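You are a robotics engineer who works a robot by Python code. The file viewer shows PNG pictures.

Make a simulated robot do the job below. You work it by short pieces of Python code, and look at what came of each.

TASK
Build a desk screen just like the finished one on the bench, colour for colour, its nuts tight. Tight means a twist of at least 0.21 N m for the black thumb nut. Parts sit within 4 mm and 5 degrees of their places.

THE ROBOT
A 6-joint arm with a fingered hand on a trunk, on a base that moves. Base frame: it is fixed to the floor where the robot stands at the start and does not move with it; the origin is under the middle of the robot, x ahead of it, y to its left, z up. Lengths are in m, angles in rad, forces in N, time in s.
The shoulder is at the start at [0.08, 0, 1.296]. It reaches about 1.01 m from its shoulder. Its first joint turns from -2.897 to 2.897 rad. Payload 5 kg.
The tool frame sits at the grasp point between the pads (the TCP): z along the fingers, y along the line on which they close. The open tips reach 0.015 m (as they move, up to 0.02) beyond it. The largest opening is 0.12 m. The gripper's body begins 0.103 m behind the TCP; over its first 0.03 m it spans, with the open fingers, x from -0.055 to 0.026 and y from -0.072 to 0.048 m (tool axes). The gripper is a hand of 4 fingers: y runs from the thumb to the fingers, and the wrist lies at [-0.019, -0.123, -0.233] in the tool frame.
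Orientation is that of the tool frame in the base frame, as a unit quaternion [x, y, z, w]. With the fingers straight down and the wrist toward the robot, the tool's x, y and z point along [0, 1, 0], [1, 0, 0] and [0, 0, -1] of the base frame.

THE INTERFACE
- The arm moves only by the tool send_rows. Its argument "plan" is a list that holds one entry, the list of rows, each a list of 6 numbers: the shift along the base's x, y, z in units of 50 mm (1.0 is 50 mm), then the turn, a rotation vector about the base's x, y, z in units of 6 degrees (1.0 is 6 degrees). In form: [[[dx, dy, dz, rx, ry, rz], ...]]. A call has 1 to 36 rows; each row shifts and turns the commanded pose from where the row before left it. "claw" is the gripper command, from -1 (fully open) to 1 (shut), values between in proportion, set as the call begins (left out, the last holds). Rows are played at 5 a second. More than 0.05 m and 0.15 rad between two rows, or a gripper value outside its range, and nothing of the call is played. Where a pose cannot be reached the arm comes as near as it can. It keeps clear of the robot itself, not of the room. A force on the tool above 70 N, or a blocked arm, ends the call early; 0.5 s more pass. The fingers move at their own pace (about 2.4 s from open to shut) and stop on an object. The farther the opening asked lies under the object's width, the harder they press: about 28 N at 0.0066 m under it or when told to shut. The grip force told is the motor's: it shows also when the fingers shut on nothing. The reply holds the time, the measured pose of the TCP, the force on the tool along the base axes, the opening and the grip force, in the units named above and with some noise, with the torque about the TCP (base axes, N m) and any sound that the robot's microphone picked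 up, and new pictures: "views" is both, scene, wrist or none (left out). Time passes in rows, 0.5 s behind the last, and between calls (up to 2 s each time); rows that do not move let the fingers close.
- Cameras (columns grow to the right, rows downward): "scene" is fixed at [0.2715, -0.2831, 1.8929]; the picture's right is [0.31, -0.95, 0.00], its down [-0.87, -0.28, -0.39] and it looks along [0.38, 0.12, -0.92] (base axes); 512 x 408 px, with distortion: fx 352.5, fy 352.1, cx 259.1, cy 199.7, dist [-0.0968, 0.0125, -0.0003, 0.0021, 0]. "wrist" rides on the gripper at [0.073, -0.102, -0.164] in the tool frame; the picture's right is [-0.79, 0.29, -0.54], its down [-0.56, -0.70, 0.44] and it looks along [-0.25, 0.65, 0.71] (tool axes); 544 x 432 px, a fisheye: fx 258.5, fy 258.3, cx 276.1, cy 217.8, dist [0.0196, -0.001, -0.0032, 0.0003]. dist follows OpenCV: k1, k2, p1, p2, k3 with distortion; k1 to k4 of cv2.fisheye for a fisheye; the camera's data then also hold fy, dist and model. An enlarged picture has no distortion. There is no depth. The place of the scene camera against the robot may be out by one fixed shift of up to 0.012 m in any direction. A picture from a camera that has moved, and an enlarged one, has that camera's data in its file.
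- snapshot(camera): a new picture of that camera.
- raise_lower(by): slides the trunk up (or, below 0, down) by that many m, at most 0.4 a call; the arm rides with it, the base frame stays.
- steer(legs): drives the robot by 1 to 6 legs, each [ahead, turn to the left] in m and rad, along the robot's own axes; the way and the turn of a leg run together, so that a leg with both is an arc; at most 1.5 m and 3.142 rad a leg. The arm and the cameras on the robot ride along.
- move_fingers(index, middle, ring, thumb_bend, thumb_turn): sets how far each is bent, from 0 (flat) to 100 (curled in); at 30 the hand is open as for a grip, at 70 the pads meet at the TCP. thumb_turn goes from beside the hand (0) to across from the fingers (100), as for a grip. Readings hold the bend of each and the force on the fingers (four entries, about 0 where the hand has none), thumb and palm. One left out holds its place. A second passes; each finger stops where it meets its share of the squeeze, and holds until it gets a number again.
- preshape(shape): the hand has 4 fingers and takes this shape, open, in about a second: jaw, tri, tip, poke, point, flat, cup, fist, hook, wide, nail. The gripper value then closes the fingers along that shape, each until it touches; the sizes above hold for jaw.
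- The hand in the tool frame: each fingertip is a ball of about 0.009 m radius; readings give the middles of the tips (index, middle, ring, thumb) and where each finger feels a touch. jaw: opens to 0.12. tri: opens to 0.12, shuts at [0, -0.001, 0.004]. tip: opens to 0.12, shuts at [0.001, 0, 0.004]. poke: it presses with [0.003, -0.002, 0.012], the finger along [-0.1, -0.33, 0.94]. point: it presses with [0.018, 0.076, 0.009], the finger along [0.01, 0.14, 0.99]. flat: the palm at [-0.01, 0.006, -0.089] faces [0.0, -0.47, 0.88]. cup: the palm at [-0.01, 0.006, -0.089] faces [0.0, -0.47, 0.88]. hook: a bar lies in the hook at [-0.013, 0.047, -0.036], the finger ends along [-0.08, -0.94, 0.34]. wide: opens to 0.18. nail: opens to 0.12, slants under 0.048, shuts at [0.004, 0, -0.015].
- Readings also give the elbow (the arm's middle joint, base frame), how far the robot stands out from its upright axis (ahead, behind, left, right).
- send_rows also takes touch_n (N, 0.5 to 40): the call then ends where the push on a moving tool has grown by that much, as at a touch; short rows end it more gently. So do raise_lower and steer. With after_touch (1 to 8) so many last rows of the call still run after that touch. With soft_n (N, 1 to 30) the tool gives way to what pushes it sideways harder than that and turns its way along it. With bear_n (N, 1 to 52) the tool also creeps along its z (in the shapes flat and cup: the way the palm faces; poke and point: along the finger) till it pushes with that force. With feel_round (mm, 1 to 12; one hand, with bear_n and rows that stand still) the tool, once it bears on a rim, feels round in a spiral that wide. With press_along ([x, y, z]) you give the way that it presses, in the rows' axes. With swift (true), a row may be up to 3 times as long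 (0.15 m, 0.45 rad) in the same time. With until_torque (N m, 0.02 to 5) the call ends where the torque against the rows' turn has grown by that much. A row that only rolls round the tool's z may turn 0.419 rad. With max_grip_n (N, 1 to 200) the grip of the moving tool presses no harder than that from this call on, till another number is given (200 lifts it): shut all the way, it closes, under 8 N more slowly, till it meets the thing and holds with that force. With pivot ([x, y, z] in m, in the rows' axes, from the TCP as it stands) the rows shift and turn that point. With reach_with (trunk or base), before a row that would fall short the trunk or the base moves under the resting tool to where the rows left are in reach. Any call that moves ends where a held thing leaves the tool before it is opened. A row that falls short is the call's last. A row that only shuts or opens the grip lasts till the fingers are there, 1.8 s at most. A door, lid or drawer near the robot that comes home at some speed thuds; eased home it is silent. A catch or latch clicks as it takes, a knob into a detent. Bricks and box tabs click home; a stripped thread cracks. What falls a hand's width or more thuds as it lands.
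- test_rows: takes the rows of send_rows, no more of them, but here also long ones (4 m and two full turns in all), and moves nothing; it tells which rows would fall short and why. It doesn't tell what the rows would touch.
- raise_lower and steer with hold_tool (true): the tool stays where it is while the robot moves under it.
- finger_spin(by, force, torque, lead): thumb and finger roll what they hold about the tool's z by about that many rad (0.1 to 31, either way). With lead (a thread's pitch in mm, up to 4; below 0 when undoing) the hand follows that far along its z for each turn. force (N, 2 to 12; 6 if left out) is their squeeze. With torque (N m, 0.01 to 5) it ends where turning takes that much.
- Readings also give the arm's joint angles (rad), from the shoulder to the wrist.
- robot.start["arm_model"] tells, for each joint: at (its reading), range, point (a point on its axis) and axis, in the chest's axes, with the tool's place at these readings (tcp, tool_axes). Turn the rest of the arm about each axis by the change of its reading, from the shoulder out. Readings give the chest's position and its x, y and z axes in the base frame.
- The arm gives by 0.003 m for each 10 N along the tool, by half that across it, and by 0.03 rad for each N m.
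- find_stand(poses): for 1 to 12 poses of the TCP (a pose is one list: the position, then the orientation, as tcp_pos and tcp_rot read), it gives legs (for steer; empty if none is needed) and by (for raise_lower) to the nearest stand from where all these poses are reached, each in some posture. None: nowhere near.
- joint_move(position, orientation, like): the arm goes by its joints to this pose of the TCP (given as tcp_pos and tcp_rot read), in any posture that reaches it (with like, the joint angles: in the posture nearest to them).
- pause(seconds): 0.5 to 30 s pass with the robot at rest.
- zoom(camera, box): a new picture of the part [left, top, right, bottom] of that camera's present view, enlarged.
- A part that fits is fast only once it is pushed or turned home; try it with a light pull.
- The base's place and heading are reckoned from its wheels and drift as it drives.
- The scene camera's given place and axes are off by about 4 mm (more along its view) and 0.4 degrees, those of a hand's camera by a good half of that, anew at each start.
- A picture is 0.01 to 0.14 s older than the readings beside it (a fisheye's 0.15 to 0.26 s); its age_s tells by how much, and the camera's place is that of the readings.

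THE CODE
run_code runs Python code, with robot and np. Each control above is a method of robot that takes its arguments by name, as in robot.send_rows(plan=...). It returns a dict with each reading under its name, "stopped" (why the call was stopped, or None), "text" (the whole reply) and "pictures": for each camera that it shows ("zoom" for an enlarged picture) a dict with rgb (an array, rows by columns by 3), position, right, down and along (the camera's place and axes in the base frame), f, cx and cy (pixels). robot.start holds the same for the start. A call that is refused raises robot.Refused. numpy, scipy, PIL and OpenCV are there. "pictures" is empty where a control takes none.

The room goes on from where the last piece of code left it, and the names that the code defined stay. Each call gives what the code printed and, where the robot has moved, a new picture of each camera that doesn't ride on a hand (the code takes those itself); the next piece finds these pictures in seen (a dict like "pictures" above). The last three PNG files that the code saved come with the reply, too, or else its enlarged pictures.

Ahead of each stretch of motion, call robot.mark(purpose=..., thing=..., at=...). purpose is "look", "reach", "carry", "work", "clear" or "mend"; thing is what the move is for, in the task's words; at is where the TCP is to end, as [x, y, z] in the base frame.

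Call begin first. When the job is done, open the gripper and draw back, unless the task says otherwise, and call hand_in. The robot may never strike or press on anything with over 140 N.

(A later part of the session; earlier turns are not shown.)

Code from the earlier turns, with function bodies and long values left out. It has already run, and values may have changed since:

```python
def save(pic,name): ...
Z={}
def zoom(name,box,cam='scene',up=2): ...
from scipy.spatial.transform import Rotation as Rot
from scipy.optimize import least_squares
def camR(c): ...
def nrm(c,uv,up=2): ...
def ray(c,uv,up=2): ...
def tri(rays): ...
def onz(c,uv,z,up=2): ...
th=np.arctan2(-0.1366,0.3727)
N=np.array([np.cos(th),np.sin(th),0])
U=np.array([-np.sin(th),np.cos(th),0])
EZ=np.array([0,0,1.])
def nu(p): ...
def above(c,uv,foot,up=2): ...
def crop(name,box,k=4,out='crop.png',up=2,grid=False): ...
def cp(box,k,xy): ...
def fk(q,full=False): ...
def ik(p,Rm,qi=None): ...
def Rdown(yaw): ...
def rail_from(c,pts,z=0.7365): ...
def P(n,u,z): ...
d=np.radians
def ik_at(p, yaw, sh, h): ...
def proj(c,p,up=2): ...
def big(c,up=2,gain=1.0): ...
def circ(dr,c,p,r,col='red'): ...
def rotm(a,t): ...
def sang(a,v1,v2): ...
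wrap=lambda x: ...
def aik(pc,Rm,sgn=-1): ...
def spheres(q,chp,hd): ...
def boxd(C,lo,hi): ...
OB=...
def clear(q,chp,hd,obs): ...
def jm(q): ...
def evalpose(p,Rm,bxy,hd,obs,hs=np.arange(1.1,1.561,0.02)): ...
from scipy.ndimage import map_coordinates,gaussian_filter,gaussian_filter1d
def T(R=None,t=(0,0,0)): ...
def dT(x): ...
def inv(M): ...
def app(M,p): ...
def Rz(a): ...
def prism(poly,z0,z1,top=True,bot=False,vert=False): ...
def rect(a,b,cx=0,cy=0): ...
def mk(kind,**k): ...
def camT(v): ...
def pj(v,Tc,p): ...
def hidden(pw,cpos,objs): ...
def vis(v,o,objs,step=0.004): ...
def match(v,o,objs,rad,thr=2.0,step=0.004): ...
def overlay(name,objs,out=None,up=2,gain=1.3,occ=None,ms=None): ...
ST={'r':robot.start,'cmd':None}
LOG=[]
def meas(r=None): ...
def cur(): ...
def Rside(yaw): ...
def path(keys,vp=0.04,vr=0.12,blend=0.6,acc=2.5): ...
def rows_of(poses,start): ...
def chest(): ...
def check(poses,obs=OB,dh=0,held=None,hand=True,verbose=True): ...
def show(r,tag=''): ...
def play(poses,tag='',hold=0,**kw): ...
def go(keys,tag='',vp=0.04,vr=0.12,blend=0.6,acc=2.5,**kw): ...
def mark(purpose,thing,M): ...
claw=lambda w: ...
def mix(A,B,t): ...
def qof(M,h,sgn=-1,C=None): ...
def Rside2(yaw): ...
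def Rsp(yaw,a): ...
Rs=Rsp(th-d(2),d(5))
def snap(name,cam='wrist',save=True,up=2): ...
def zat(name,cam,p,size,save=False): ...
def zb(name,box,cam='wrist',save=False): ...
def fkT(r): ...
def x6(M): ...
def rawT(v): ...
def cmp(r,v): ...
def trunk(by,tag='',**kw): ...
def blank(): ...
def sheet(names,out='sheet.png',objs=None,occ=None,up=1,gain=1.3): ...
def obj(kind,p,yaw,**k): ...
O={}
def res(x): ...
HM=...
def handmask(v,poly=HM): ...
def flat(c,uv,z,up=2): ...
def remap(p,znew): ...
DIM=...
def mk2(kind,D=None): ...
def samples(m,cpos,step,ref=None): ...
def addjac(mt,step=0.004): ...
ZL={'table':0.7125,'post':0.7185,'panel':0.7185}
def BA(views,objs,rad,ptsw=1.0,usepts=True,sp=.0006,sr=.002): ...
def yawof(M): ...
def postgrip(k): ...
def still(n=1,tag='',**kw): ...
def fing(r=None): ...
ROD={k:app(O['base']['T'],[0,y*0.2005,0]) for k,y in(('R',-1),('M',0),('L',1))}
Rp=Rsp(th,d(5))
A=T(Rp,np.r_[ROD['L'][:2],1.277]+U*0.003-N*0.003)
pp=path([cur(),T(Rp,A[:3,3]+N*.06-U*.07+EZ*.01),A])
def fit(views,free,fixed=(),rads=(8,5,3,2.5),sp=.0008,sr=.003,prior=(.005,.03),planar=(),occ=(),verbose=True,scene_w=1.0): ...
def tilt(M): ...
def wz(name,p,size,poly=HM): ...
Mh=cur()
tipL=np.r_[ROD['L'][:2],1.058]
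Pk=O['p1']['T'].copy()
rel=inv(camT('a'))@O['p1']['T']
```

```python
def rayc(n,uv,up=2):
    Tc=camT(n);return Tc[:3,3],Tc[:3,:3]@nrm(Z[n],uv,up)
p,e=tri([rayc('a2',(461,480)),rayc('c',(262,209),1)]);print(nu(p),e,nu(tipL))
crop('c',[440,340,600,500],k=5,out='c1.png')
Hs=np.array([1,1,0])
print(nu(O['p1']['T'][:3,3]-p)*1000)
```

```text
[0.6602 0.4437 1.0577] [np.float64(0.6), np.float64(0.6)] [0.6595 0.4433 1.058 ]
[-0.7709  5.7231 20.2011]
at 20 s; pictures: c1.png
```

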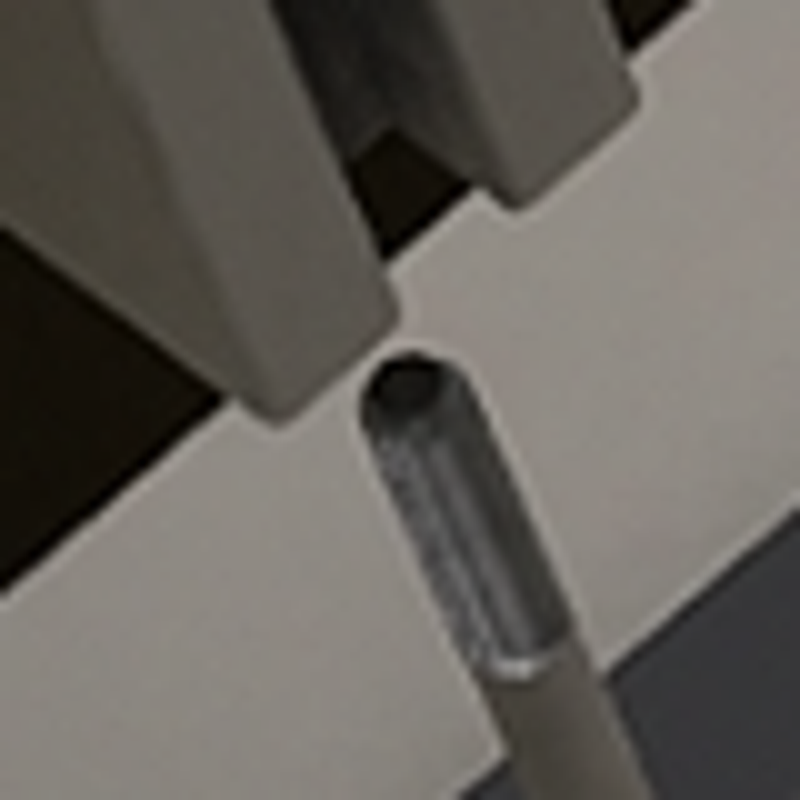

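```python
def moveheld(k,Td,tag='',via=(),**kw):
    D=Td@inv(O[k]['T']);c=cur();keys=[(V@inv(O[k]['T']))@c for V in via]+[D@c]
    r=go(keys,tag,**kw)
    O[k]['T']=Td.copy() if not r['stopped'] else cur()@inv(c)@O[k]['T']
    return r
RB=O['base']['T'][:3,:3].copy()
_mk2=mk2
def mk2(kind,D=None):
    m=_mk2(kind,D)
    if kind=='base':m['C']=np.array([[0,r_[1],r_[3],0.0022] for r_ in m['rods']])
    return m
DIM['base'].update(rh=322.5,p=200.5);O['base']['m']=mk2('base')
TIP={k:np.r_[ROD[k][:2],1.0578] for k in ROD}
def postlook(k,rod,others=(),rads=(6,4,2.5),scene=True):
    ST['wv']=snap('v',save=False);tip=TIP[rod];b=O[k]['T'][:3,3]
    wz('a',(tip+b)/2,56);wz('a2',tip,100);wz('b',b+EZ*.13,190);vs=['a','a2','b']
    if scene: zat('c','scene',tip,86);zat('d','scene',b+EZ*.22,86);vs+=['c','d']
    fit(vs,[k],['base']+list(others),rads=rads)
    print('  foot-tip mm',(nu(O[k]['T'][:3,3]-tip)*1000).round(1),'tilt',tilt(O[k]['T']),'yaw',yawof(O[k]['T']).round(2))
    sheet([v for v in vs if v!='a2'],objs=[O[j] for j in [k,'base']+list(others)])
moveheld('p1',T(RB,TIP['L']+EZ*.004+N*.0004+U*.0003),'align',vp=0.012)
postlook('p1','L',['L1','L2','L3'])
```

```text
align t21.7 nuz [0.66   0.446  1.2611]  err mm [ 0.8 -0.9  0.1] mrad [-2.  4.  1.] F [-0.1  0.3 -0.3] M [ 0.09  0.02 -0.03] w 0.0261 g 28.8 h 1.5524 stop: None
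  fix [ 1.3 -0.1 -1.   2.1  3.5 -0.9] d [ 2.4  3.8 -2.9  5.7  2.3  4.2] sd [0.1 0.2 0.3 0.9 0.6 2.4]
   a/p1:34/38 a2/p1:52/54 a2/L1:34/36 a2/L2:46/59 b/p1:92/99 c/p1:101/105 c/base:55/57 c/L1:91/99 c/L2:86/99 c/L3:67/69 d/p1:127/155
  foot-tip mm [2.6 4.6 1.1] tilt [ 0.13 -0.33] yaw 0.05
at 22 s; pictures: scene, sheet.png
```

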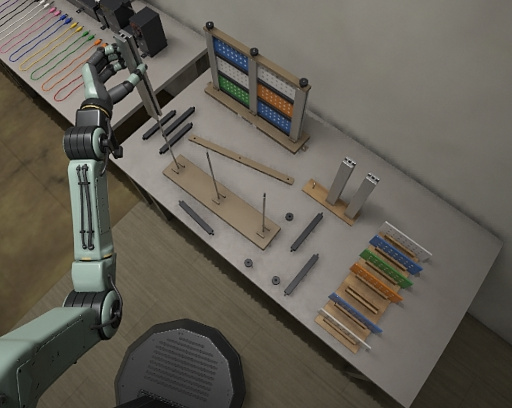

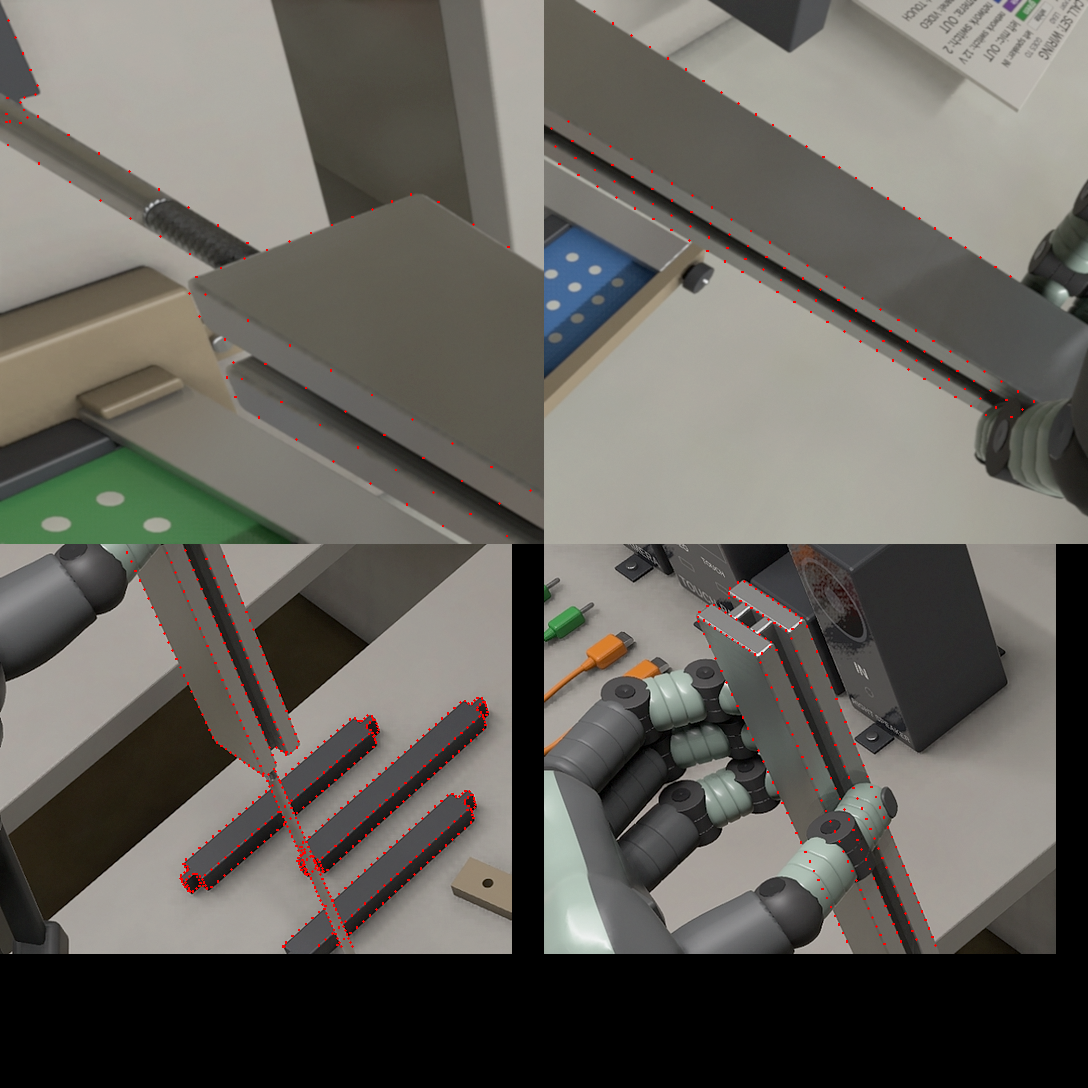

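```python
def rest(s=0.5,tag='rest'):
    r=robot.pause(seconds=s);ST['r']=r;LOG.append(r);show(r,tag);return r
rest()
postlook('p1','L',['L1','L2','L3'])
print(x6(inv(meas())@O['p1']['T']))
```

```text
rest t22.2 nuz [0.6598 0.446  1.2611]  err mm [ 0.5 -0.9  0.1] mrad [-1.  4.  2.] F [ 0.2  0.8 -0.1] M [0.1  0.02 0.03] w 0.0261 g 28.1 h 1.5524 stop: None
  fix [ 1.5 -0.4 -0.8  0.6  4.6 -1.1] d [-0.3  0.   0.3 -1.1 -2.2 -1.2] sd [0.1 0.2 0.3 1.  0.6 2.4]
   a/p1:32/38 a2/p1:51/54 a2/L1:34/36 a2/L2:48/59 b/p1:95/99 c/p1:101/105 c/base:55/57 c/L1:91/99 c/L2:85/99 c/L3:67/69 d/p1:125/155
  foot-tip mm [2.5 4.5 1.4] tilt [ 0.01 -0.26] yaw -0.02
[  200.4     8.5    23.     42.  -1673.6    19.6]
at 22 s; pictures: scene, sheet.png
```

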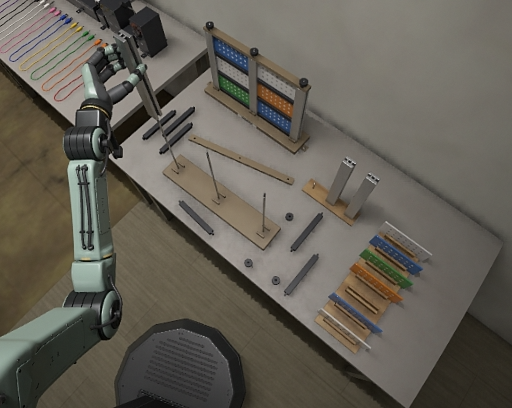

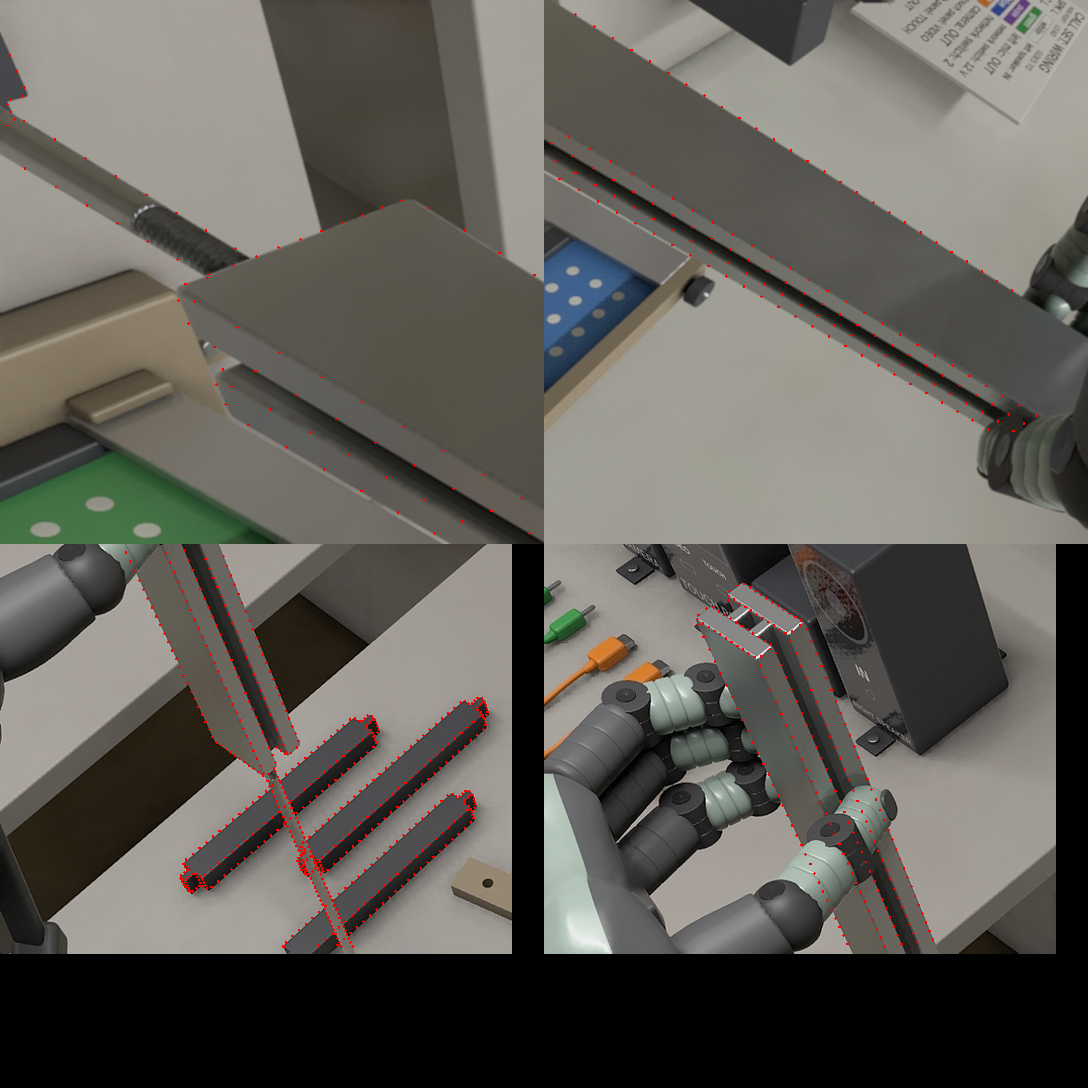

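```python
def axis_in_tool(Mt,Mo):
    A=inv(Mt)@Mo;p=A[:3,3];a=A[:3,2];return ((p-a*p[0]/a[0])*1000).round(1),a.round(4),round(p[0]*1000,1)
print('now',axis_in_tool(meas(),O['p1']['T']));fing()
print('first',axis_in_tool(meas(LOG[7]),Pk),LOG[7]['t'])
print('grip',axis_in_tool(meas(LOG[4]),O['tmp']['T']),LOG[4]['t'])
print('cam->tool now',x6(inv(meas())@camT('a')),x6(inv(meas())@rawT(Z['a'])))
print('cam->tool grip',x6(inv(meas(LOG[4]))@camT('v5a')),x6(inv(meas(LOG[4]))@rawT(Z['v5a'])))
print('rel now',x6(inv(camT('a'))@O['p1']['T']))
print(x6(inv(fkT(ST['r']))@meas()),x6(inv(fkT(LOG[7]))@meas(LOG[7])))
```

```text
now (array([0. , 0.9, 2.3]), array([-0.994 , -0.0379, -0.1031]), np.float64(200.4))
   ff [14.9, 8.6, 4.5, 0.0, 27.5, 0.1] bend [62.0, 62.0, 63.0, 58.0, 100.0] tips [[6.9, 21.3, 5.2], [-14.9, 20.4, 4.4], [-35.8, 20.7, 0.5], [-1.3, -26.7, 2.6]] ['touch: [[0.0069, 0.0168, 0.006], [-0.0144, 0.0148, 0.0043], [-0.0364, 0.0136, 0.0013], [-0.0009, -0.0213, 0.005]]']
first (array([ 0. , -3. , -0.3]), array([-0.9942, -0.0377, -0.1005]), np.float64(198.3)) 20.2
grip (array([ 0. , -3.3,  3.7]), array([-0.9963, -0.021 , -0.0833]), np.float64(204.5)) 11.6
cam->tool now [  73.5  -99.  -165.8 -612.6  836.3 2450.9] [  73.6  -99.4 -162.8 -611.2  835.3 2452.2]
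cam->tool grip [  74.5 -101.  -164.7 -605.6  834.3 2455.3] [  73.9 -102.  -164.  -609.   835.7 2454.3]
rel now [-171.7  -63.6  172.6 1548.3 1207.1 2287.1]
[ 1.5 -0.9 -0.6 -1.   3.1 -0.1] [ 0.5  0.7 -0.7 -0.1  0.3  0.1]
at 22 s; pictures: none, as the robot has not moved
```

```python
for k in TIP:TIP[k][2]=1.0586
O['p1']['T'][:3,3]=TIP['L']+P(.0028,.0047,-0.0003)
Ta=O['p1']['T'].copy();Ta[2,3]+=.003
moveheld('p1',T(RB,TIP['L']+EZ*.003),'shift',via=[Ta],vp=0.004,blend=0.3,acc=1,hold=2)
postlook('p1','L',['L1','L2','L3'])
print('rel now',x6(inv(camT('a'))@O['p1']['T']))
```

```text
shift t23.2 nuz [0.6557 0.4425 1.2649]  err mm [-0.8 -0.7  0.6] mrad [1. 4. 5.] F [-0.8 -0.2 -2.1] M [0.03 0.02 0.  ] w 0.0261 g 27.8 h 1.5524 stop: None
  fix [-0.5  0.2 -0.4  3.3 -0.3  0.4] d [ -0.5   0.6  -1.9 -16.8  10.4   4.7] sd [0.2 0.3 0.5 1.7 0.9 3.2]
   a/p1:16/40 a2/p1:28/55 a2/L1:2/39 a2/L2:0/59 b/p1:56/103 c/p1:102/109 c/base:52/54 c/L1:91/99 c/L2:86/99 c/L3:67/69 d/p1:128/152
  foot-tip mm [-1.5 -1.   1.2] tilt [0.6  0.96] yaw 0.07
rel now [-171.2  -65.   172.  1541.9 1188.5 2293.9]
at 23 s; pictures: scene, sheet.png
```

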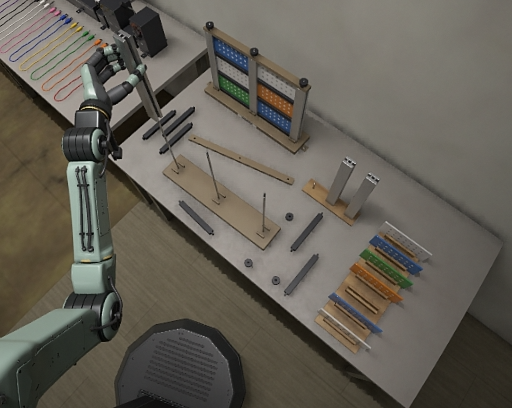

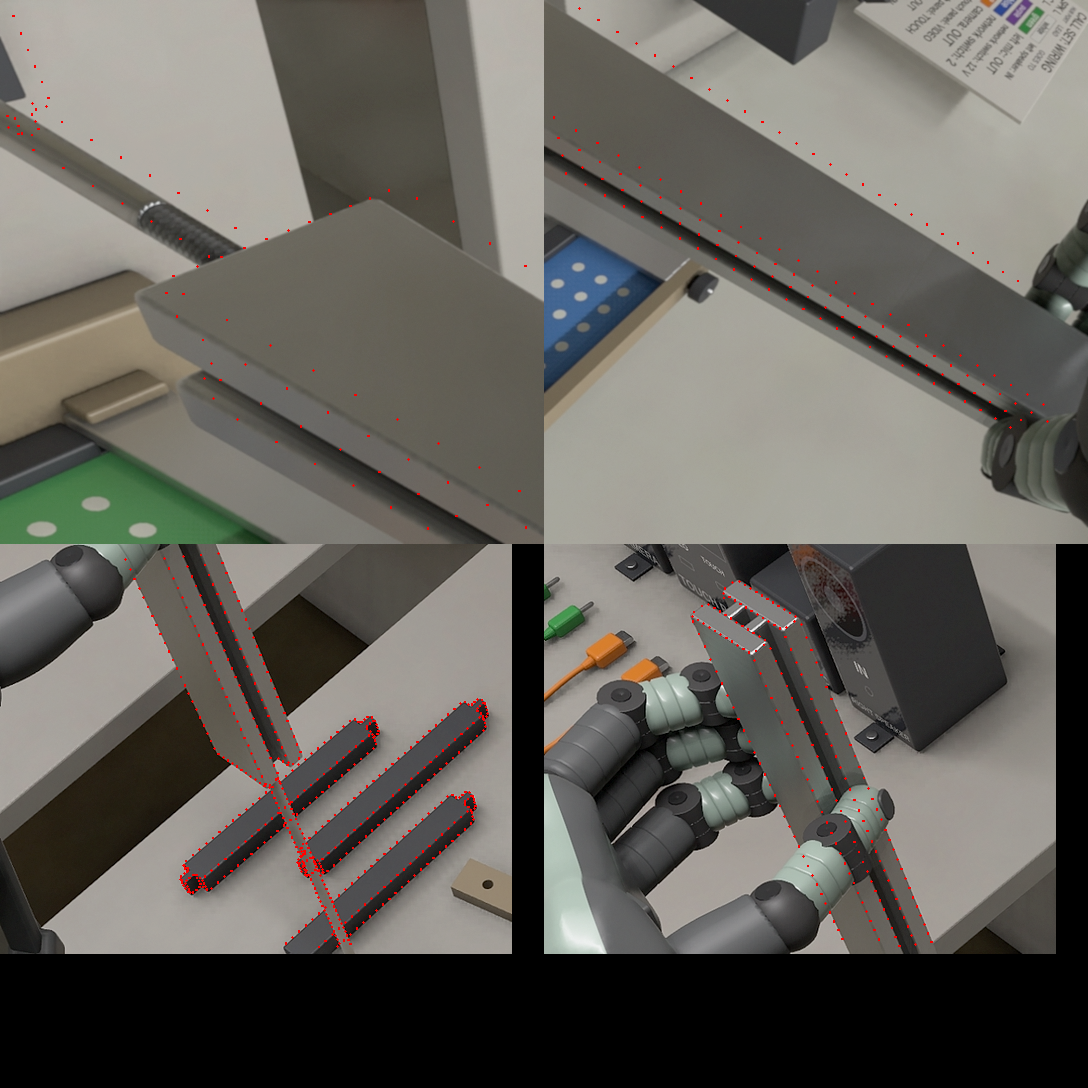

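```python
def gradim(v):
    if 'gr' not in v:
        g=[gaussian_filter(255*np.sqrt(v['rgb'][...,k]/255.),1.3) for k in range(3)]
        v['gr']=np.array([np.gradient(a) for a in g]) # 3,2(y,x),H,W
    return v['gr']
def score(v,uv,n2):
    G=gradim(v);H,W_=G.shape[2:];x=np.clip(np.rint(uv[...,0]).astype(int),0,W_-1);y=np.clip(np.rint(uv[...,1]).astype(int),0,H-1)
    g=np.sqrt(((G[:,1][:,y,x]*n2[...,0]+G[:,0][:,y,x]*n2[...,1])**2).mean(0));return np.tanh(g/5).sum(-1)
def coarse_cam(views,keys,occ=(),rng=0.016,stp=0.001):
    wv=[n for n in views if Z[n]['cam']=='wrist']
    for n in wv:Z[n]['fix']=np.eye(4)
    S=[];dirs=[]
    for n in wv:
        v=Z[n];Tc=camT(v)
        for k in keys:
            pl,uv,t2=vis(v,O[k],[O[j] for j in list(keys)+list(occ)])
            if len(pl):
                q=app(inv(Tc),app(O[k]['T'],pl));S.append((v,q,np.c_[-t2[:,1],t2[:,0]]));dirs.append(q/np.linalg.norm(q,axis=1)[:,None])
    if not S:return np.zeros(6)
    m=np.vstack(dirs).mean(0);m/=np.linalg.norm(m);a=np.cross(m,[0,1,0]);a/=np.linalg.norm(a);b=np.cross(m,a)
    g=np.arange(-rng,rng+1e-9,stp);A,B=[x.ravel() for x in np.meshgrid(g,g)];rv=A[:,None]*a+B[:,None]*b;sc=0
    for v,q,n2 in S:
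        qq=q[None]-np.cross(rv[:,None,:],q[None]);uv=np.stack([v['f']*qq[...,0]/qq[...,2]+v['cx'],v['f']*qq[...,1]/qq[...,2]+v['cy']],-1)
        sc=sc+score(v,uv,n2)
    sc=sc*np.exp(-0.15*(A*A+B*B)/rng**2);x=np.r_[0,0,0,rv[sc.argmax()]]
    for n in wv:Z[n]['fix']=dT(x)
    return x
def coarse_obj(views,k,occ=(),rng=0.006,stp=0.0006,axes=None,rots=(0,),rax=None):
    """slide object k in a plane (and turn it) for the best edge score"""
    o=O[k];T0=o['T'].copy();best=(-1,None)
    if axes is None:
        m=app(T0,o.get('c',np.zeros(3)))-camT(views[0])[:3,3];m/=np.linalg.norm(m);a=np.cross(m,EZ);a/=np.linalg.norm(a);axes=(a,np.cross(m,a))
    g=np.arange(-rng,rng+1e-9,stp);A,B=[x.ravel() for x in np.meshgrid(g,g)];sh=A[:,None]*axes[0]+B[:,None]*axes[1]
    for ro in rots:
        o['T']=T0@T(rotm(EZ if rax is None else rax,ro));sc=0*A
        for n in views:
            v=Z[n];Tc=camT(v);pl,uv,t2=vis(v,o,[o]+[O[j] for j in occ])
            if not len(pl):continue
            qq=(app(o['T'],pl)[None]+sh[:,None,:]-Tc[:3,3])@Tc[:3,:3]
            sc=sc+score(v,np.stack([v['f']*qq[...,0]/qq[...,2]+v['cx'],v['f']*qq[...,1]/qq[...,2]+v['cy']],-1),np.c_[-t2[:,1],t2[:,0]])
        if sc.max()>best[0]:best=(sc.max(),T(None,sh[sc.argmax()])@o['T'])
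    o['T']=best[1]
import inspect
def fit(views,free,fixed=(),rads=(6,4,3,2.5),sp=.001,sr=.003,prior=(.005,.03),planar=(),occ=(),verbose=True,scene_w=1.0,fix0=None,rel=None,relsd=(.0008,.004)):
    allk=list(free)+list(planar)+list(fixed);T0={k:O[k]['T'].copy() for k in list(free)+list(planar)}
    wv=[n for n in views if Z[n]['cam']=='wrist'];x=np.zeros(6+6*len(free)+3*len(planar))
    if fix0 is not None:x[:6]=fix0
    def setx(x):
        F=dT(x[:6])
        for n in wv:Z[n]['fix']=F
        for i,k in enumerate(free):
            y=x[6+6*i:12+6*i];c=O[k].get('c',np.zeros(3));O[k]['T']=T0[k]@T(None,c)@dT(y)@T(None,-c)
        for i,k in enumerate(planar):
            y=x[6+6*len(free)+3*i:][:3];O[k]['T']=T0[k]@dT(np.array([y[0],y[1],0,0,0,y[2]]))
    setx(x);sig=np.r_[[sp]*3,[sr]*3,([prior[0]]*3+[prior[1]]*3)*len(free),[prior[0],prior[0],prior[1]]*len(planar)]
    for rad in rads:
        ms=[]
        for n in views:
            for k in allk:
                mt=match(Z[n],O[k],[O[j] for j in allk+list(occ)],rad*(0.7 if Z[n]['cam']=='scene' else 1))
                if mt and len(mt['pl'])>2:
                    mt['n_']=n;mt['k']=k
                    if O[k]['kind']=='base':mt['w']=mt['w']*np.where(mt['pl'][:,2]>0.03,1,0.3)
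                    if Z[n]['cam']=='scene':mt['w']=mt['w']*scene_w
                    ms.append(mt)
        def raw(x):
            setx(x);Tc={n:camT(n) for n in views}
            return [((pj(m['v'],Tc[m['n_']],app(m['o']['T'],m['pl']))-m['q'])*m['n']).sum(1) for m in ms]
        def f(x):
            r=np.concatenate([a*m['w']/max(0.7,rad/5) for a,m in zip(raw(x),ms)]);e=[]
            if rel is not None:
                k,Rl=rel;c=T(None,O[k].get('c',np.zeros(3)));D=inv(Rl@c)@inv(camT(wv[0]))@O[k]['T']@c
                e=np.r_[D[:3,3]/relsd[0],Rot.from_matrix(D[:3,:3]).as_rotvec()/relsd[1]]
            return np.r_[np.sign(r)*np.sqrt(np.log1p(r*r))*0.6,x/sig,e]
        s=least_squares(f,x,x_scale=1e-3,max_nfev=20);x=s.x
    rr=raw(x);sd=np.sqrt(np.diag(np.linalg.inv(s.jac.T@s.jac)))
    if verbose:
        print('  fix',(x[:6]*1000).round(1),'d',(x[6:]*1000).round(1),'sd',(sd[6:]*1000).round(1))
        print('  ',' '.join('%s/%s:%d/%d' %(m['n_'],m['k'],(np.abs(a)<1).sum(),m['tot']) for a,m in zip(rr,ms) if m['k'] in T0 or m['tot']>30))
    return x
REL={'p1':dT(np.array([-171.7,-63.6,172.6,1548.3,1207.1,2287.1])/1000)}
def heldfit(k,vs,fixed,occ=(),rng=0.003):
    wv=[n for n in vs if Z[n]['cam']=='wrist']
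    for n in wv:Z[n]['fix']=np.eye(4)
    O[k]['T']=camT(wv[0])@REL[k]
    x=coarse_cam(wv,fixed,[k]+list(occ));O[k]['T']=camT(wv[0])@REL[k]
    coarse_obj(wv,k,rng=rng,stp=0.0003)
    x=fit(vs,[k],fixed,rads=(8,5,3,2.5),fix0=x,occ=occ);REL[k]=inv(camT(wv[0]))@O[k]['T']
heldfit('p1',['a','a2','b','c','d'],['base','L1','L2','L3'])
print('  foot-tip mm',(nu(O['p1']['T'][:3,3]-TIP['L'])*1000).round(1),'tilt',tilt(O['p1']['T']),'yaw',yawof(O['p1']['T']).round(2),x6(REL['p1']))
sheet(['a','b','c'],objs=[O[j] for j in ['p1','base','L1','L2']])
```

```text
fix [ 1.5 -1.  -1.  -1.1  7.  -0.6] d [ -2.6  -0.5   3.1 -18.5   3.   -1.2] sd [0.1 0.2 0.3 1.  0.7 2.5]
   a/p1:28/38 a2/p1:57/59 a2/L1:34/36 a2/L2:46/59 b/p1:93/98 c/p1:106/110 c/base:52/54 c/L1:91/99 c/L2:86/99 c/L3:67/69 d/p1:125/151
  foot-tip mm [-2.7 -3.5  4.1] tilt [0.5  0.79] yaw 0.04 [-172.1  -62.1  169.  1535.5 1187.2 2299.5]
at 23 s; pictures: sheet.png
```

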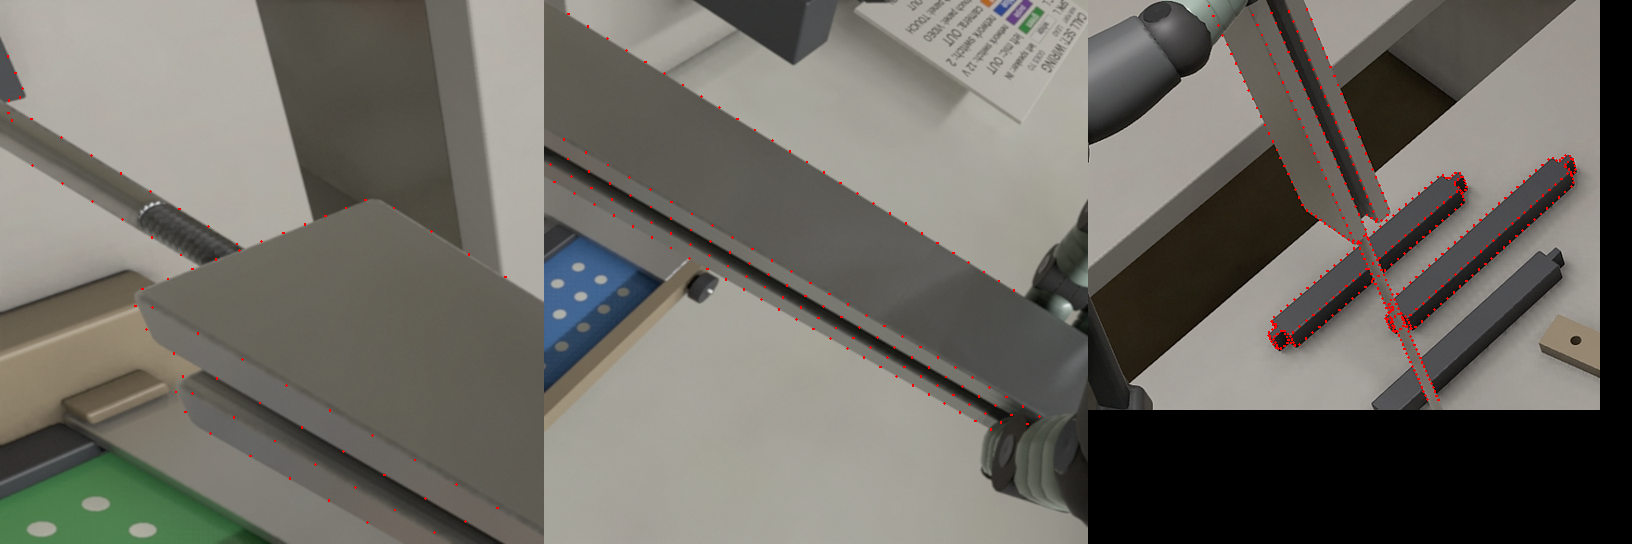

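```python
def postlook(k,rod,others=(),scene=True,pic=True,rng=0.003):
    ST['wv']=snap('v',save=False);tip=TIP[rod];b=O[k]['T'][:3,3]
    wz('a',(tip+b)/2,56);wz('a2',tip,100);wz('b',b+EZ*.13,190);vs=['a','a2','b']
    if scene: zat('c','scene',tip,86);zat('d','scene',b+EZ*.22,86);vs+=['c','d']
    heldfit(k,vs,['base']+list(others),rng=rng)
    print('  foot-tip mm',(nu(O[k]['T'][:3,3]-tip)*1000).round(1),'tilt',tilt(O[k]['T']),'yaw',yawof(O[k]['T']).round(2),'rel',x6(REL[k]))
    if pic:sheet([v for v in vs if v in('a','b','c')],objs=[O[j] for j in [k,'base']+list(others)])
    else:blank()
fing();rest(0.6);fing()
postlook('p1','L',['L1','L2','L3'],pic=False)
```

```text
ff [14.4, 8.5, 5.0, 0.0, 27.7, 0.1] bend [62.0, 62.0, 63.0, 58.0, 100.0] tips [[6.9, 21.3, 5.2], [-13.6, 20.6, 4.0], [-36.1, 20.2, 0.1], [-1.3, -26.7, 2.6]] ['touch: [[0.0072, 0.015, 0.0059], [-0.0135, 0.0147, 0.0039], [-0.0353, 0.0141, 0.002], [-0.0008, -0.0206, 0.0043]]']
rest t23.8 nuz [0.6557 0.4426 1.265 ]  err mm [-0.7 -0.5  0.7] mrad [1. 4. 5.] F [-0.6 -0.1 -2.4] M [ 0.01  0.03 -0.03] w 0.0261 g 28.3 h 1.5524 stop: None
   ff [14.4, 8.4, 5.1, 0.1, 27.8, 0.0] bend [62.0, 62.0, 63.0, 58.0, 100.0] tips [[6.9, 21.3, 5.2], [-13.6, 20.6, 4.0], [-36.1, 20.2, 0.1], [-1.3, -26.7, 2.6]] ['touch: [[0.0072, 0.0153, 0.0062], [-0.0139, 0.0142, 0.0042], [-0.0358, 0.0139, 0.0018], [-0.0014, -0.0214, 0.0031]]']
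  fix [ 1.6 -1.  -0.8 -1.1  6.1 -0.7] d [-1.4  0.2  1.3 -2.  -5.3 -1.5] sd [0.1 0.2 0.3 1.  0.7 2.5]
   a/p1:30/38 a2/p1:56/59 a2/L1:34/36 a2/L2:46/59 b/p1:92/97 c/p1:105/109 c/base:52/54 c/L1:91/99 c/L2:85/99 c/L3:66/69 d/p1:126/155
  foot-tip mm [-2.5 -3.4  4.1] tilt [0.5  0.83] yaw 0.02 rel [-172.2  -62.   169.1 1536.  1186.9 2299.3]
at 24 s; pictures: scene, none.png
```

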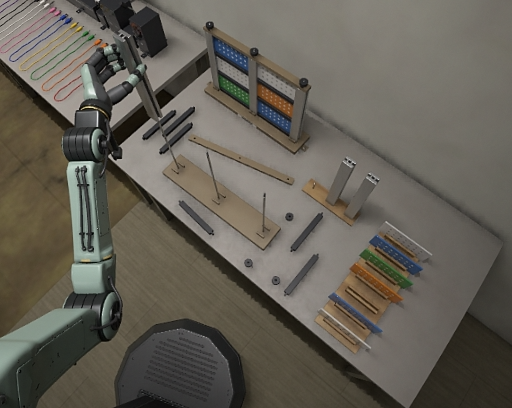

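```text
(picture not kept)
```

```python
moveheld('p1',T(RB,TIP['L']+EZ*.003),'centre',vp=0.004,acc=1,hold=2)
postlook('p1','L',['L1','L2','L3'],pic=False)
```

```text
centre t24.5 nuz [0.6579 0.4436 1.2641]  err mm [0.8 0.  0.9] mrad [-3.  2. -0.] F [ 0.1  0.6 -1.5] M [-0.02 -0.01 -0.01] w 0.0255 g 27.7 h 1.5524 stop: None
  fix [ 1.5 -0.7  0.2  2.1  1.4 -0.9] d [-0.5  0.9  0.5 -0.9 -8.6  2.2] sd [0.1 0.2 0.3 1.  0.7 2.5]
   a/p1:27/38 a2/p1:55/57 a2/L1:34/36 a2/L2:45/57 b/p1:93/99 c/p1:105/110 c/base:54/55 c/L1:90/99 c/L2:86/99 c/L3:66/69 d/p1:130/153
  foot-tip mm [ 1.8 -0.6  0.8] tilt [-0.24  0.33] yaw -0.17 rel [-173.   -62.4  169.7 1544.5 1187.3 2296. ]
at 25 s; pictures: scene, none.png
```

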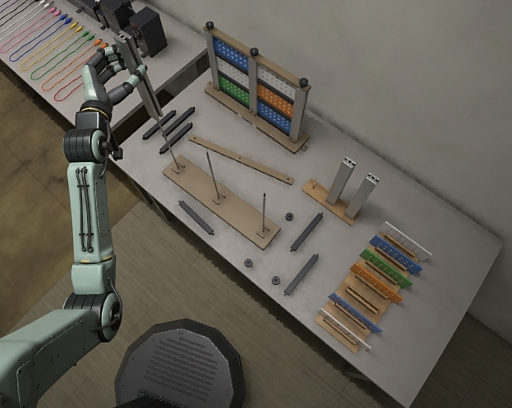

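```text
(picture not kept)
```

```python
c=cur();s1=P(-.0014,.0009,0)
r=go([T(None,s1)@c,T(None,s1-EZ*.016)@c],'enter',vp=0.004,blend=0.2,acc=1,touch_n=4)
fing()
```

```text
enter t26.2 nuz [0.6556 0.4444 1.2468]  err mm [-0.1 -0.1 -0.4] mrad [-3.  2. -0.] F [-0.   0.3 -2. ] M [ 0.03  0.01 -0.02] w 0.0251 g 28.0 h 1.5524 stop: None
   ff [14.1, 7.8, 4.4, 0.0, 26.3, 0.1] bend [62.0, 62.0, 63.0, 58.0, 100.0] tips [[8.0, 21.4, 5.2], [-13.6, 20.6, 4.0], [-35.0, 20.4, -0.3], [-1.7, -27.6, 3.4]] ['touch: [[0.0079, 0.015, 0.0057], [-0.0142, 0.0151, 0.004], [-0.0348, 0.0141, 0.0021], [-0.0012, -0.021, 0.005]]']
at 26 s; pictures: scene
```

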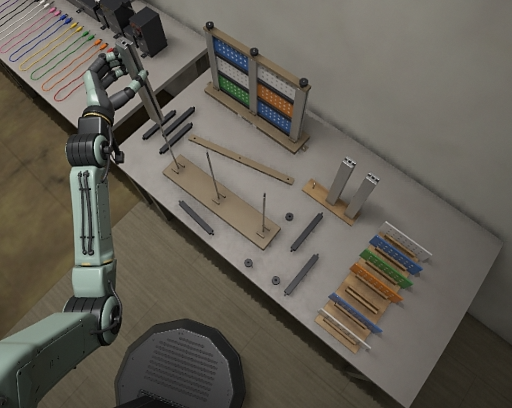

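```python
O['p1']['T']=T(RB,TIP['L']-EZ*.014)
r=trunk(-0.287,'slide',touch_n=8);fing()
O['p1']['T'][2,3]-=0.287
ST['wv']=snap('v',save=False);b=O['p1']['T'][:3,3]
wz('a',b,70);wz('b',b+EZ*.13,190);zat('c','scene',b,86);zat('d','scene',b+EZ*.22,86)
heldfit('p1',['a','b','c','d'],['base','L3','L2','bar'])
print('  foot-tip mm',(nu(O['p1']['T'][:3,3]-ROD['L'])*1000).round(1),'tilt',tilt(O['p1']['T']),'yaw',yawof(O['p1']['T']).round(2))
sheet(['a','c','d'],objs=[O[j] for j in ['p1','base','L3']])
```

```text
slide t44.6 nuz [0.6566 0.4433 0.9597]  err mm [ 0.9 -1.2 -0.5] mrad [-5.  3.  2.] F [ 0.1  0.4 -1.7] M [-0.01  0.07  0.02] w 0.0248 g 28.3 h 1.269 stop: None
   ff [14.0, 7.8, 2.9, 0.0, 24.2, 0.0] bend [62.0, 62.0, 63.0, 59.0, 100.0] tips [[8.0, 21.4, 5.2], [-13.6, 20.6, 4.0], [-36.3, 19.9, 0.5], [0.4, -27.9, 4.1]] ['touch: [[0.0077, 0.0156, 0.0069], [-0.0137, 0.0154, 0.0053], [-0.0357, 0.0142, 0.0019], [-0.0004, -0.0206, 0.0065]]']
  fix [ 0.8 -0.  -0.9 -0.3  2.4 -1.1] d [-0.  -0.1 -0.8  6.9 -0.  20.9] sd [0.2 0.3 0.4 1.1 0.7 3.1]
   a/p1:35/48 b/p1:86/99 c/p1:124/159 c/base:180/193 c/L3:28/52 c/bar:74/74 d/p1:168/210 d/base:25/33 d/L3:59/81 d/L2:66/66 d/bar:49/49
  foot-tip mm [ 0.4  0.4 39.8] tilt [-0.18 -0.2 ] yaw 0.91
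at 45 s; pictures: scene, sheet.png
```

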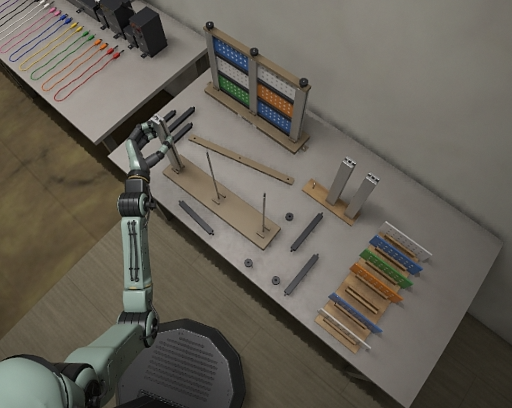

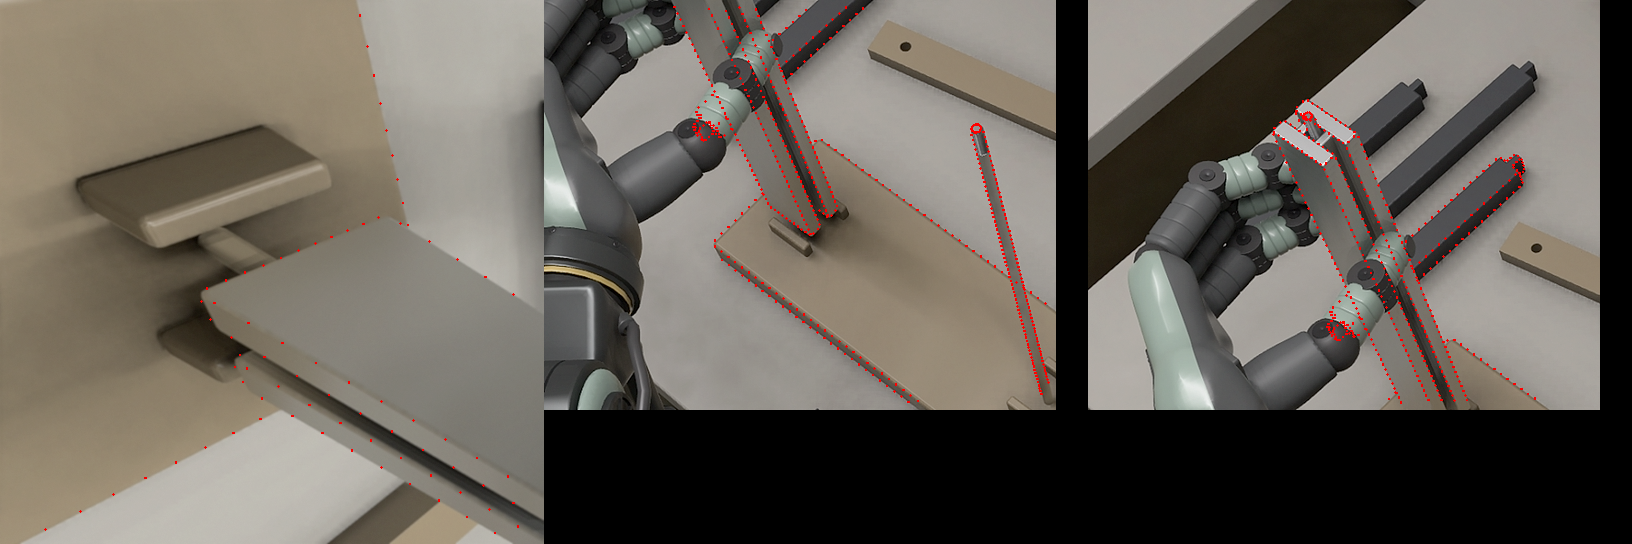

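```python
ZB=ZL['table']+DIM['base']['h']/1000
Td=T(RB,np.r_[O['p1']['T'][:2,3],ZB-0.004])
r=moveheld('p1',Td,'seat',vp=0.005,acc=1,touch_n=5);fing()
print(O['p1']['T'][2,3]-ZB, r['text'].split('\n')[0:2])
```

```text
seat t46.5 nuz [0.6555 0.4458 0.9402]  F [ 0.5 -0.  -0.4] M [-0.05  0.02  0.  ] w 0.025 g 28.3 h 1.2689 stop: stopped in row 6: the force on the tool changed by as much as was asked; the commanded pose now lies on the row's line, as far along as the tool got
   ff [14.9, 7.9, 2.6, 0.0, 25.5, 0.0] bend [63.0, 63.0, 63.0, 59.0, 100.0] tips [[7.4, 19.9, 4.8], [-13.6, 20.6, 4.0], [-36.3, 19.9, 0.5], [0.4, -27.9, 4.1]] ['touch: [[0.0076, 0.0147, 0.0058], [-0.0141, 0.014, 0.0038], [-0.0359, 0.0145, 0.0016], [-0.0022, -0.0208, 0.0044]]']
0.0011141622424380992 ['t: 46.5', 'tcp_pos: [0.7689, 0.193, 0.9402]']
at 46 s; pictures: scene
```

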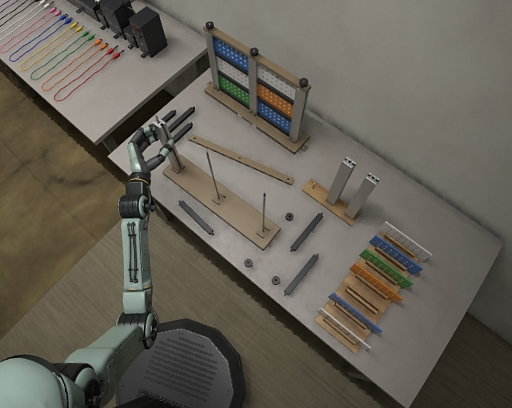

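```python
O['p1']['T']=T(RB,np.r_[ROD['L'][:2],ZB])
OB.update(rL=([.656,.440,.7],[.662,.446,1.06]),rM=([.656,.240,.7],[.662,.246,1.06]),rR=([.655,.039,.7],[.661,.045,1.06]))
OB['pL']=([.646,.425,.7],[.672,.461,1.025])
BIAS=P(0.0005,0.0012,0)
G=postgrip('p2');c=cur()
back=T(c[:3,:3],c[:3,3]-N*.07)
keys=[T(c[:3,:3],c[:3,3]-N*.085),T(Rs,P(.58,-.03,.935)),T(Rs,P(.68,-.08,.932)),T(Rs,G[:3,3]-N*.06),G]
pp=path([c]+keys);Q=check(pp)
print(robot.test_rows(plan=[rows_of(pp,c)])['text'][:200])
```

```text
24 rows; clear {'h:rL': (29, 0), 'h:rR': (41, 15), 'h:pL': (12, 0), 'mast': (27, 9)} max dq [0.15 0.1  0.   0.18 0.21 0.11 0.18] q6 -1.24 -0.52 end q [ 0.71  0.69  0.    0.97  1.43 -0.98 -2.94]
every row is in reach
fingertips at the last pose, as now bent (base frame): [[0.828, -0.368, 0.923], [0.83, -0.367, 0.944], [0.828, -0.368, 0.966], [0.811, -0.412, 0.93]]
at 46 s; pictures: scene
```

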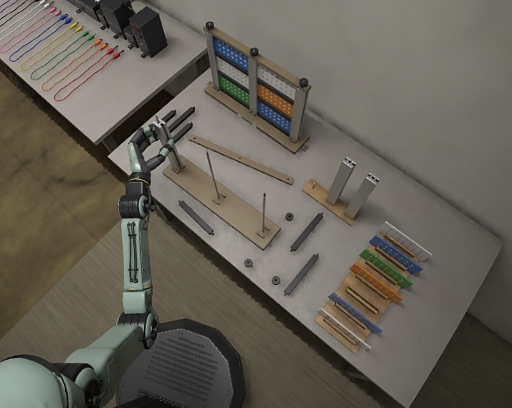

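```python
mark('clear','first post',keys[0])
still(1,'open',claw=claw(0.058))
mark('reach','second post',G)
pp=path([c]+keys);r=play(pp,'to p2',hold=1)
ST['wv']=snap('v',save=False);b=O['p2']['T'][:3,3]
wz('a',b,90);wz('b',b+EZ*.13,190);zat('c','scene',O['p1']['T'][:3,3]+EZ*.16,100)
x=coarse_cam(['a','b'],['p2','p3']);fit(['a','b'],[],['p2','p3','bar'],fix0=x)
print('post in tool',axis_in_tool(meas(),O['p2']['T']))
sheet(['a','b','c'],objs=[O[j] for j in ['p1','p2','p3','base']])
```

```text
open t48.0 nuz [0.6557 0.4459 0.9401]  F [-0.2  0.2  0.4] M [ 0.05 -0.02  0.01] w 0.057 g 0.1 h 1.269 stop: None
to p2 t53.2 nuz [ 0.8994 -0.0795  0.9314]  err mm [-0.1  0.2  1.4] mrad [ 1.  5. -3.] F [0.2 0.1 0.3] M [ 0.04 -0.01  0.  ] w 0.0572 g 0.1 h 1.2689 stop: None
  fix [ 0.9 -1.5 -3.   0.2 -0.9  0.9] d [] sd []
   a/p2:36/51 b/p2:94/107
post in tool (array([0. , 1.1, 3.6]), array([-0.9957,  0.0005, -0.0923]), np.float64(206.0))
at 53 s; pictures: scene, sheet.png
```

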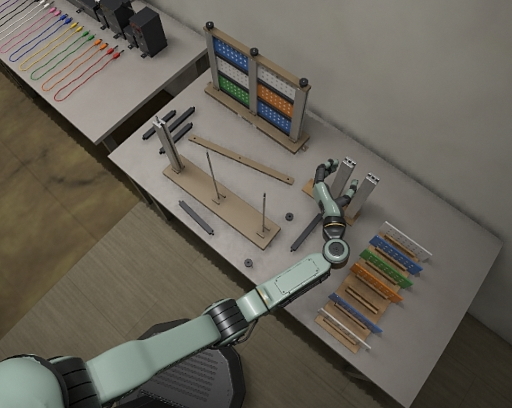

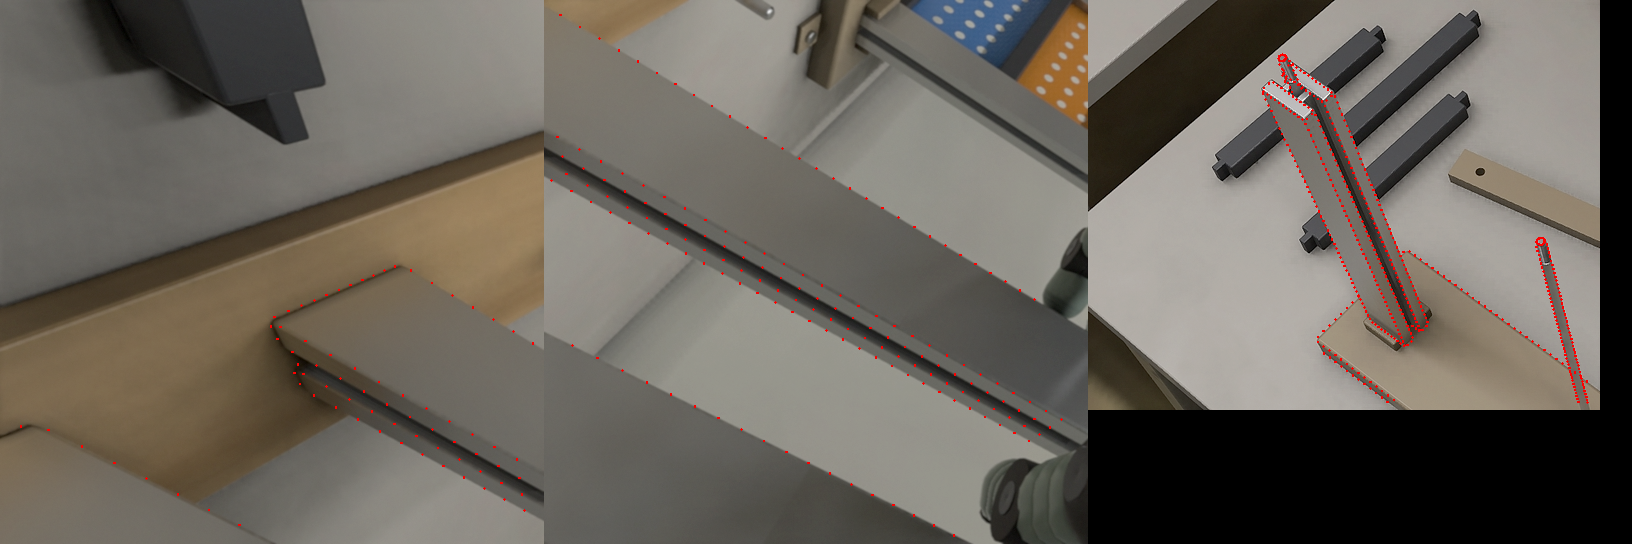

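```python
O['p2']['c']=np.array([0,0,.1]);O['p3']['c']=np.array([0,0,.1])
REL['p2']=inv(camT('a'))@O['p2']['T']
r=still(3,'grip',claw=1.0);fing()
mark('carry','second post',np.r_[ROD['M'][:2],0.94])
r=trunk(0.288,'up');fing()
def relfit(k,vs,rng=0.006,rots=(-.03,-.015,0,.015,.03),rax=(1,0,0)):
    for n in vs:Z[n]['fix']=np.eye(4)
    O[k]['T']=camT(vs[0])@REL[k]
    coarse_obj(vs,k,rng=rng,stp=0.0004,rots=rots,rax=rax)
    fit(vs,[k],[],rads=(10,6,4,2.5),sp=1e-5,sr=1e-5,prior=(.002,.03));REL[k]=inv(camT(vs[0]))@O[k]['T'];print('  rel',x6(REL[k]))
ST['wv']=snap('v',save=False);b=(camT(ST['wv'])@REL['p2'])[:3,3]
wz('a',b,70);wz('b',b+EZ*.13,190)
relfit('p2',['a','b']);print(nu(O['p2']['T'][:3,3]),tilt(O['p2']['T']),yawof(O['p2']['T']),axis_in_tool(meas(),O['p2']['T']))
sheet(['a','b'],objs=[O['p2']])
```

```text
grip t55.4 nuz [ 0.8988 -0.0805  0.9311]  err mm [-0.8 -0.8  1.1] mrad [-4.  4. -4.] F [-1.9 -0.3  0.2] M [-0.1   0.07 -0.01] w 0.0262 g 27.8 h 1.269 stop: None
   ff [14.2, 7.1, 3.7, 0.0, 25.6, 0.0] bend [62.0, 62.0, 63.0, 58.0, 100.0] tips [[7.6, 21.2, 5.1], [-13.9, 22.3, 4.6], [-35.3, 21.7, -0.4], [-0.3, -27.7, 2.8]] ['touch: [[0.0078, 0.0158, 0.0062], [-0.0142, 0.0148, 0.0048], [-0.0361, 0.0137, 0.0024], [-0.0001, -0.0212, 0.0052]]']
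up t59.4 nuz [ 0.8992 -0.0814  1.2175]  err mm [-0.3 -1.7 -0.5] mrad [ 3.  1. -1.] F [ 0.4 -0.2 -1.5] M [-0.03  0.01  0.01] w 0.0253 g 27.9 h 1.558 stop: None
   ff [13.2, 7.8, 4.4, 0.0, 26.0, 0.1] bend [62.0, 62.0, 63.0, 58.0, 100.0] tips [[6.6, 21.3, 4.9], [-15.1, 20.7, 4.6], [-35.9, 19.9, 0.1], [-0.3, -27.7, 2.8]] ['touch: [[0.0068, 0.0156, 0.0074], [-0.0143, 0.0157, 0.0044], [-0.0369, 0.0139, 0.0024], [-0.0006, -0.0197, 0.0045]]']
  fix [ 0.  0. -0. -0.  0. -0.] d [  2.3   1.1  -3.7  18.8 -18.1  -0.5] sd [0.4 0.2 0.5 3.3 6.2 3.6]
   a/p2:35/44 b/p2:104/106
  rel [-175.2  -64.7  178.1 1571.6 1218.  2275.9]
[ 0.9112 -0.0725  1.012 ] [-1.25 -2.92] -2.7242784958507937 (array([ 0. , -1.2,  7.6]), array([-0.9929, -0.0489, -0.1081]), np.float64(203.6))
at 59 s; pictures: scene, sheet.png
```

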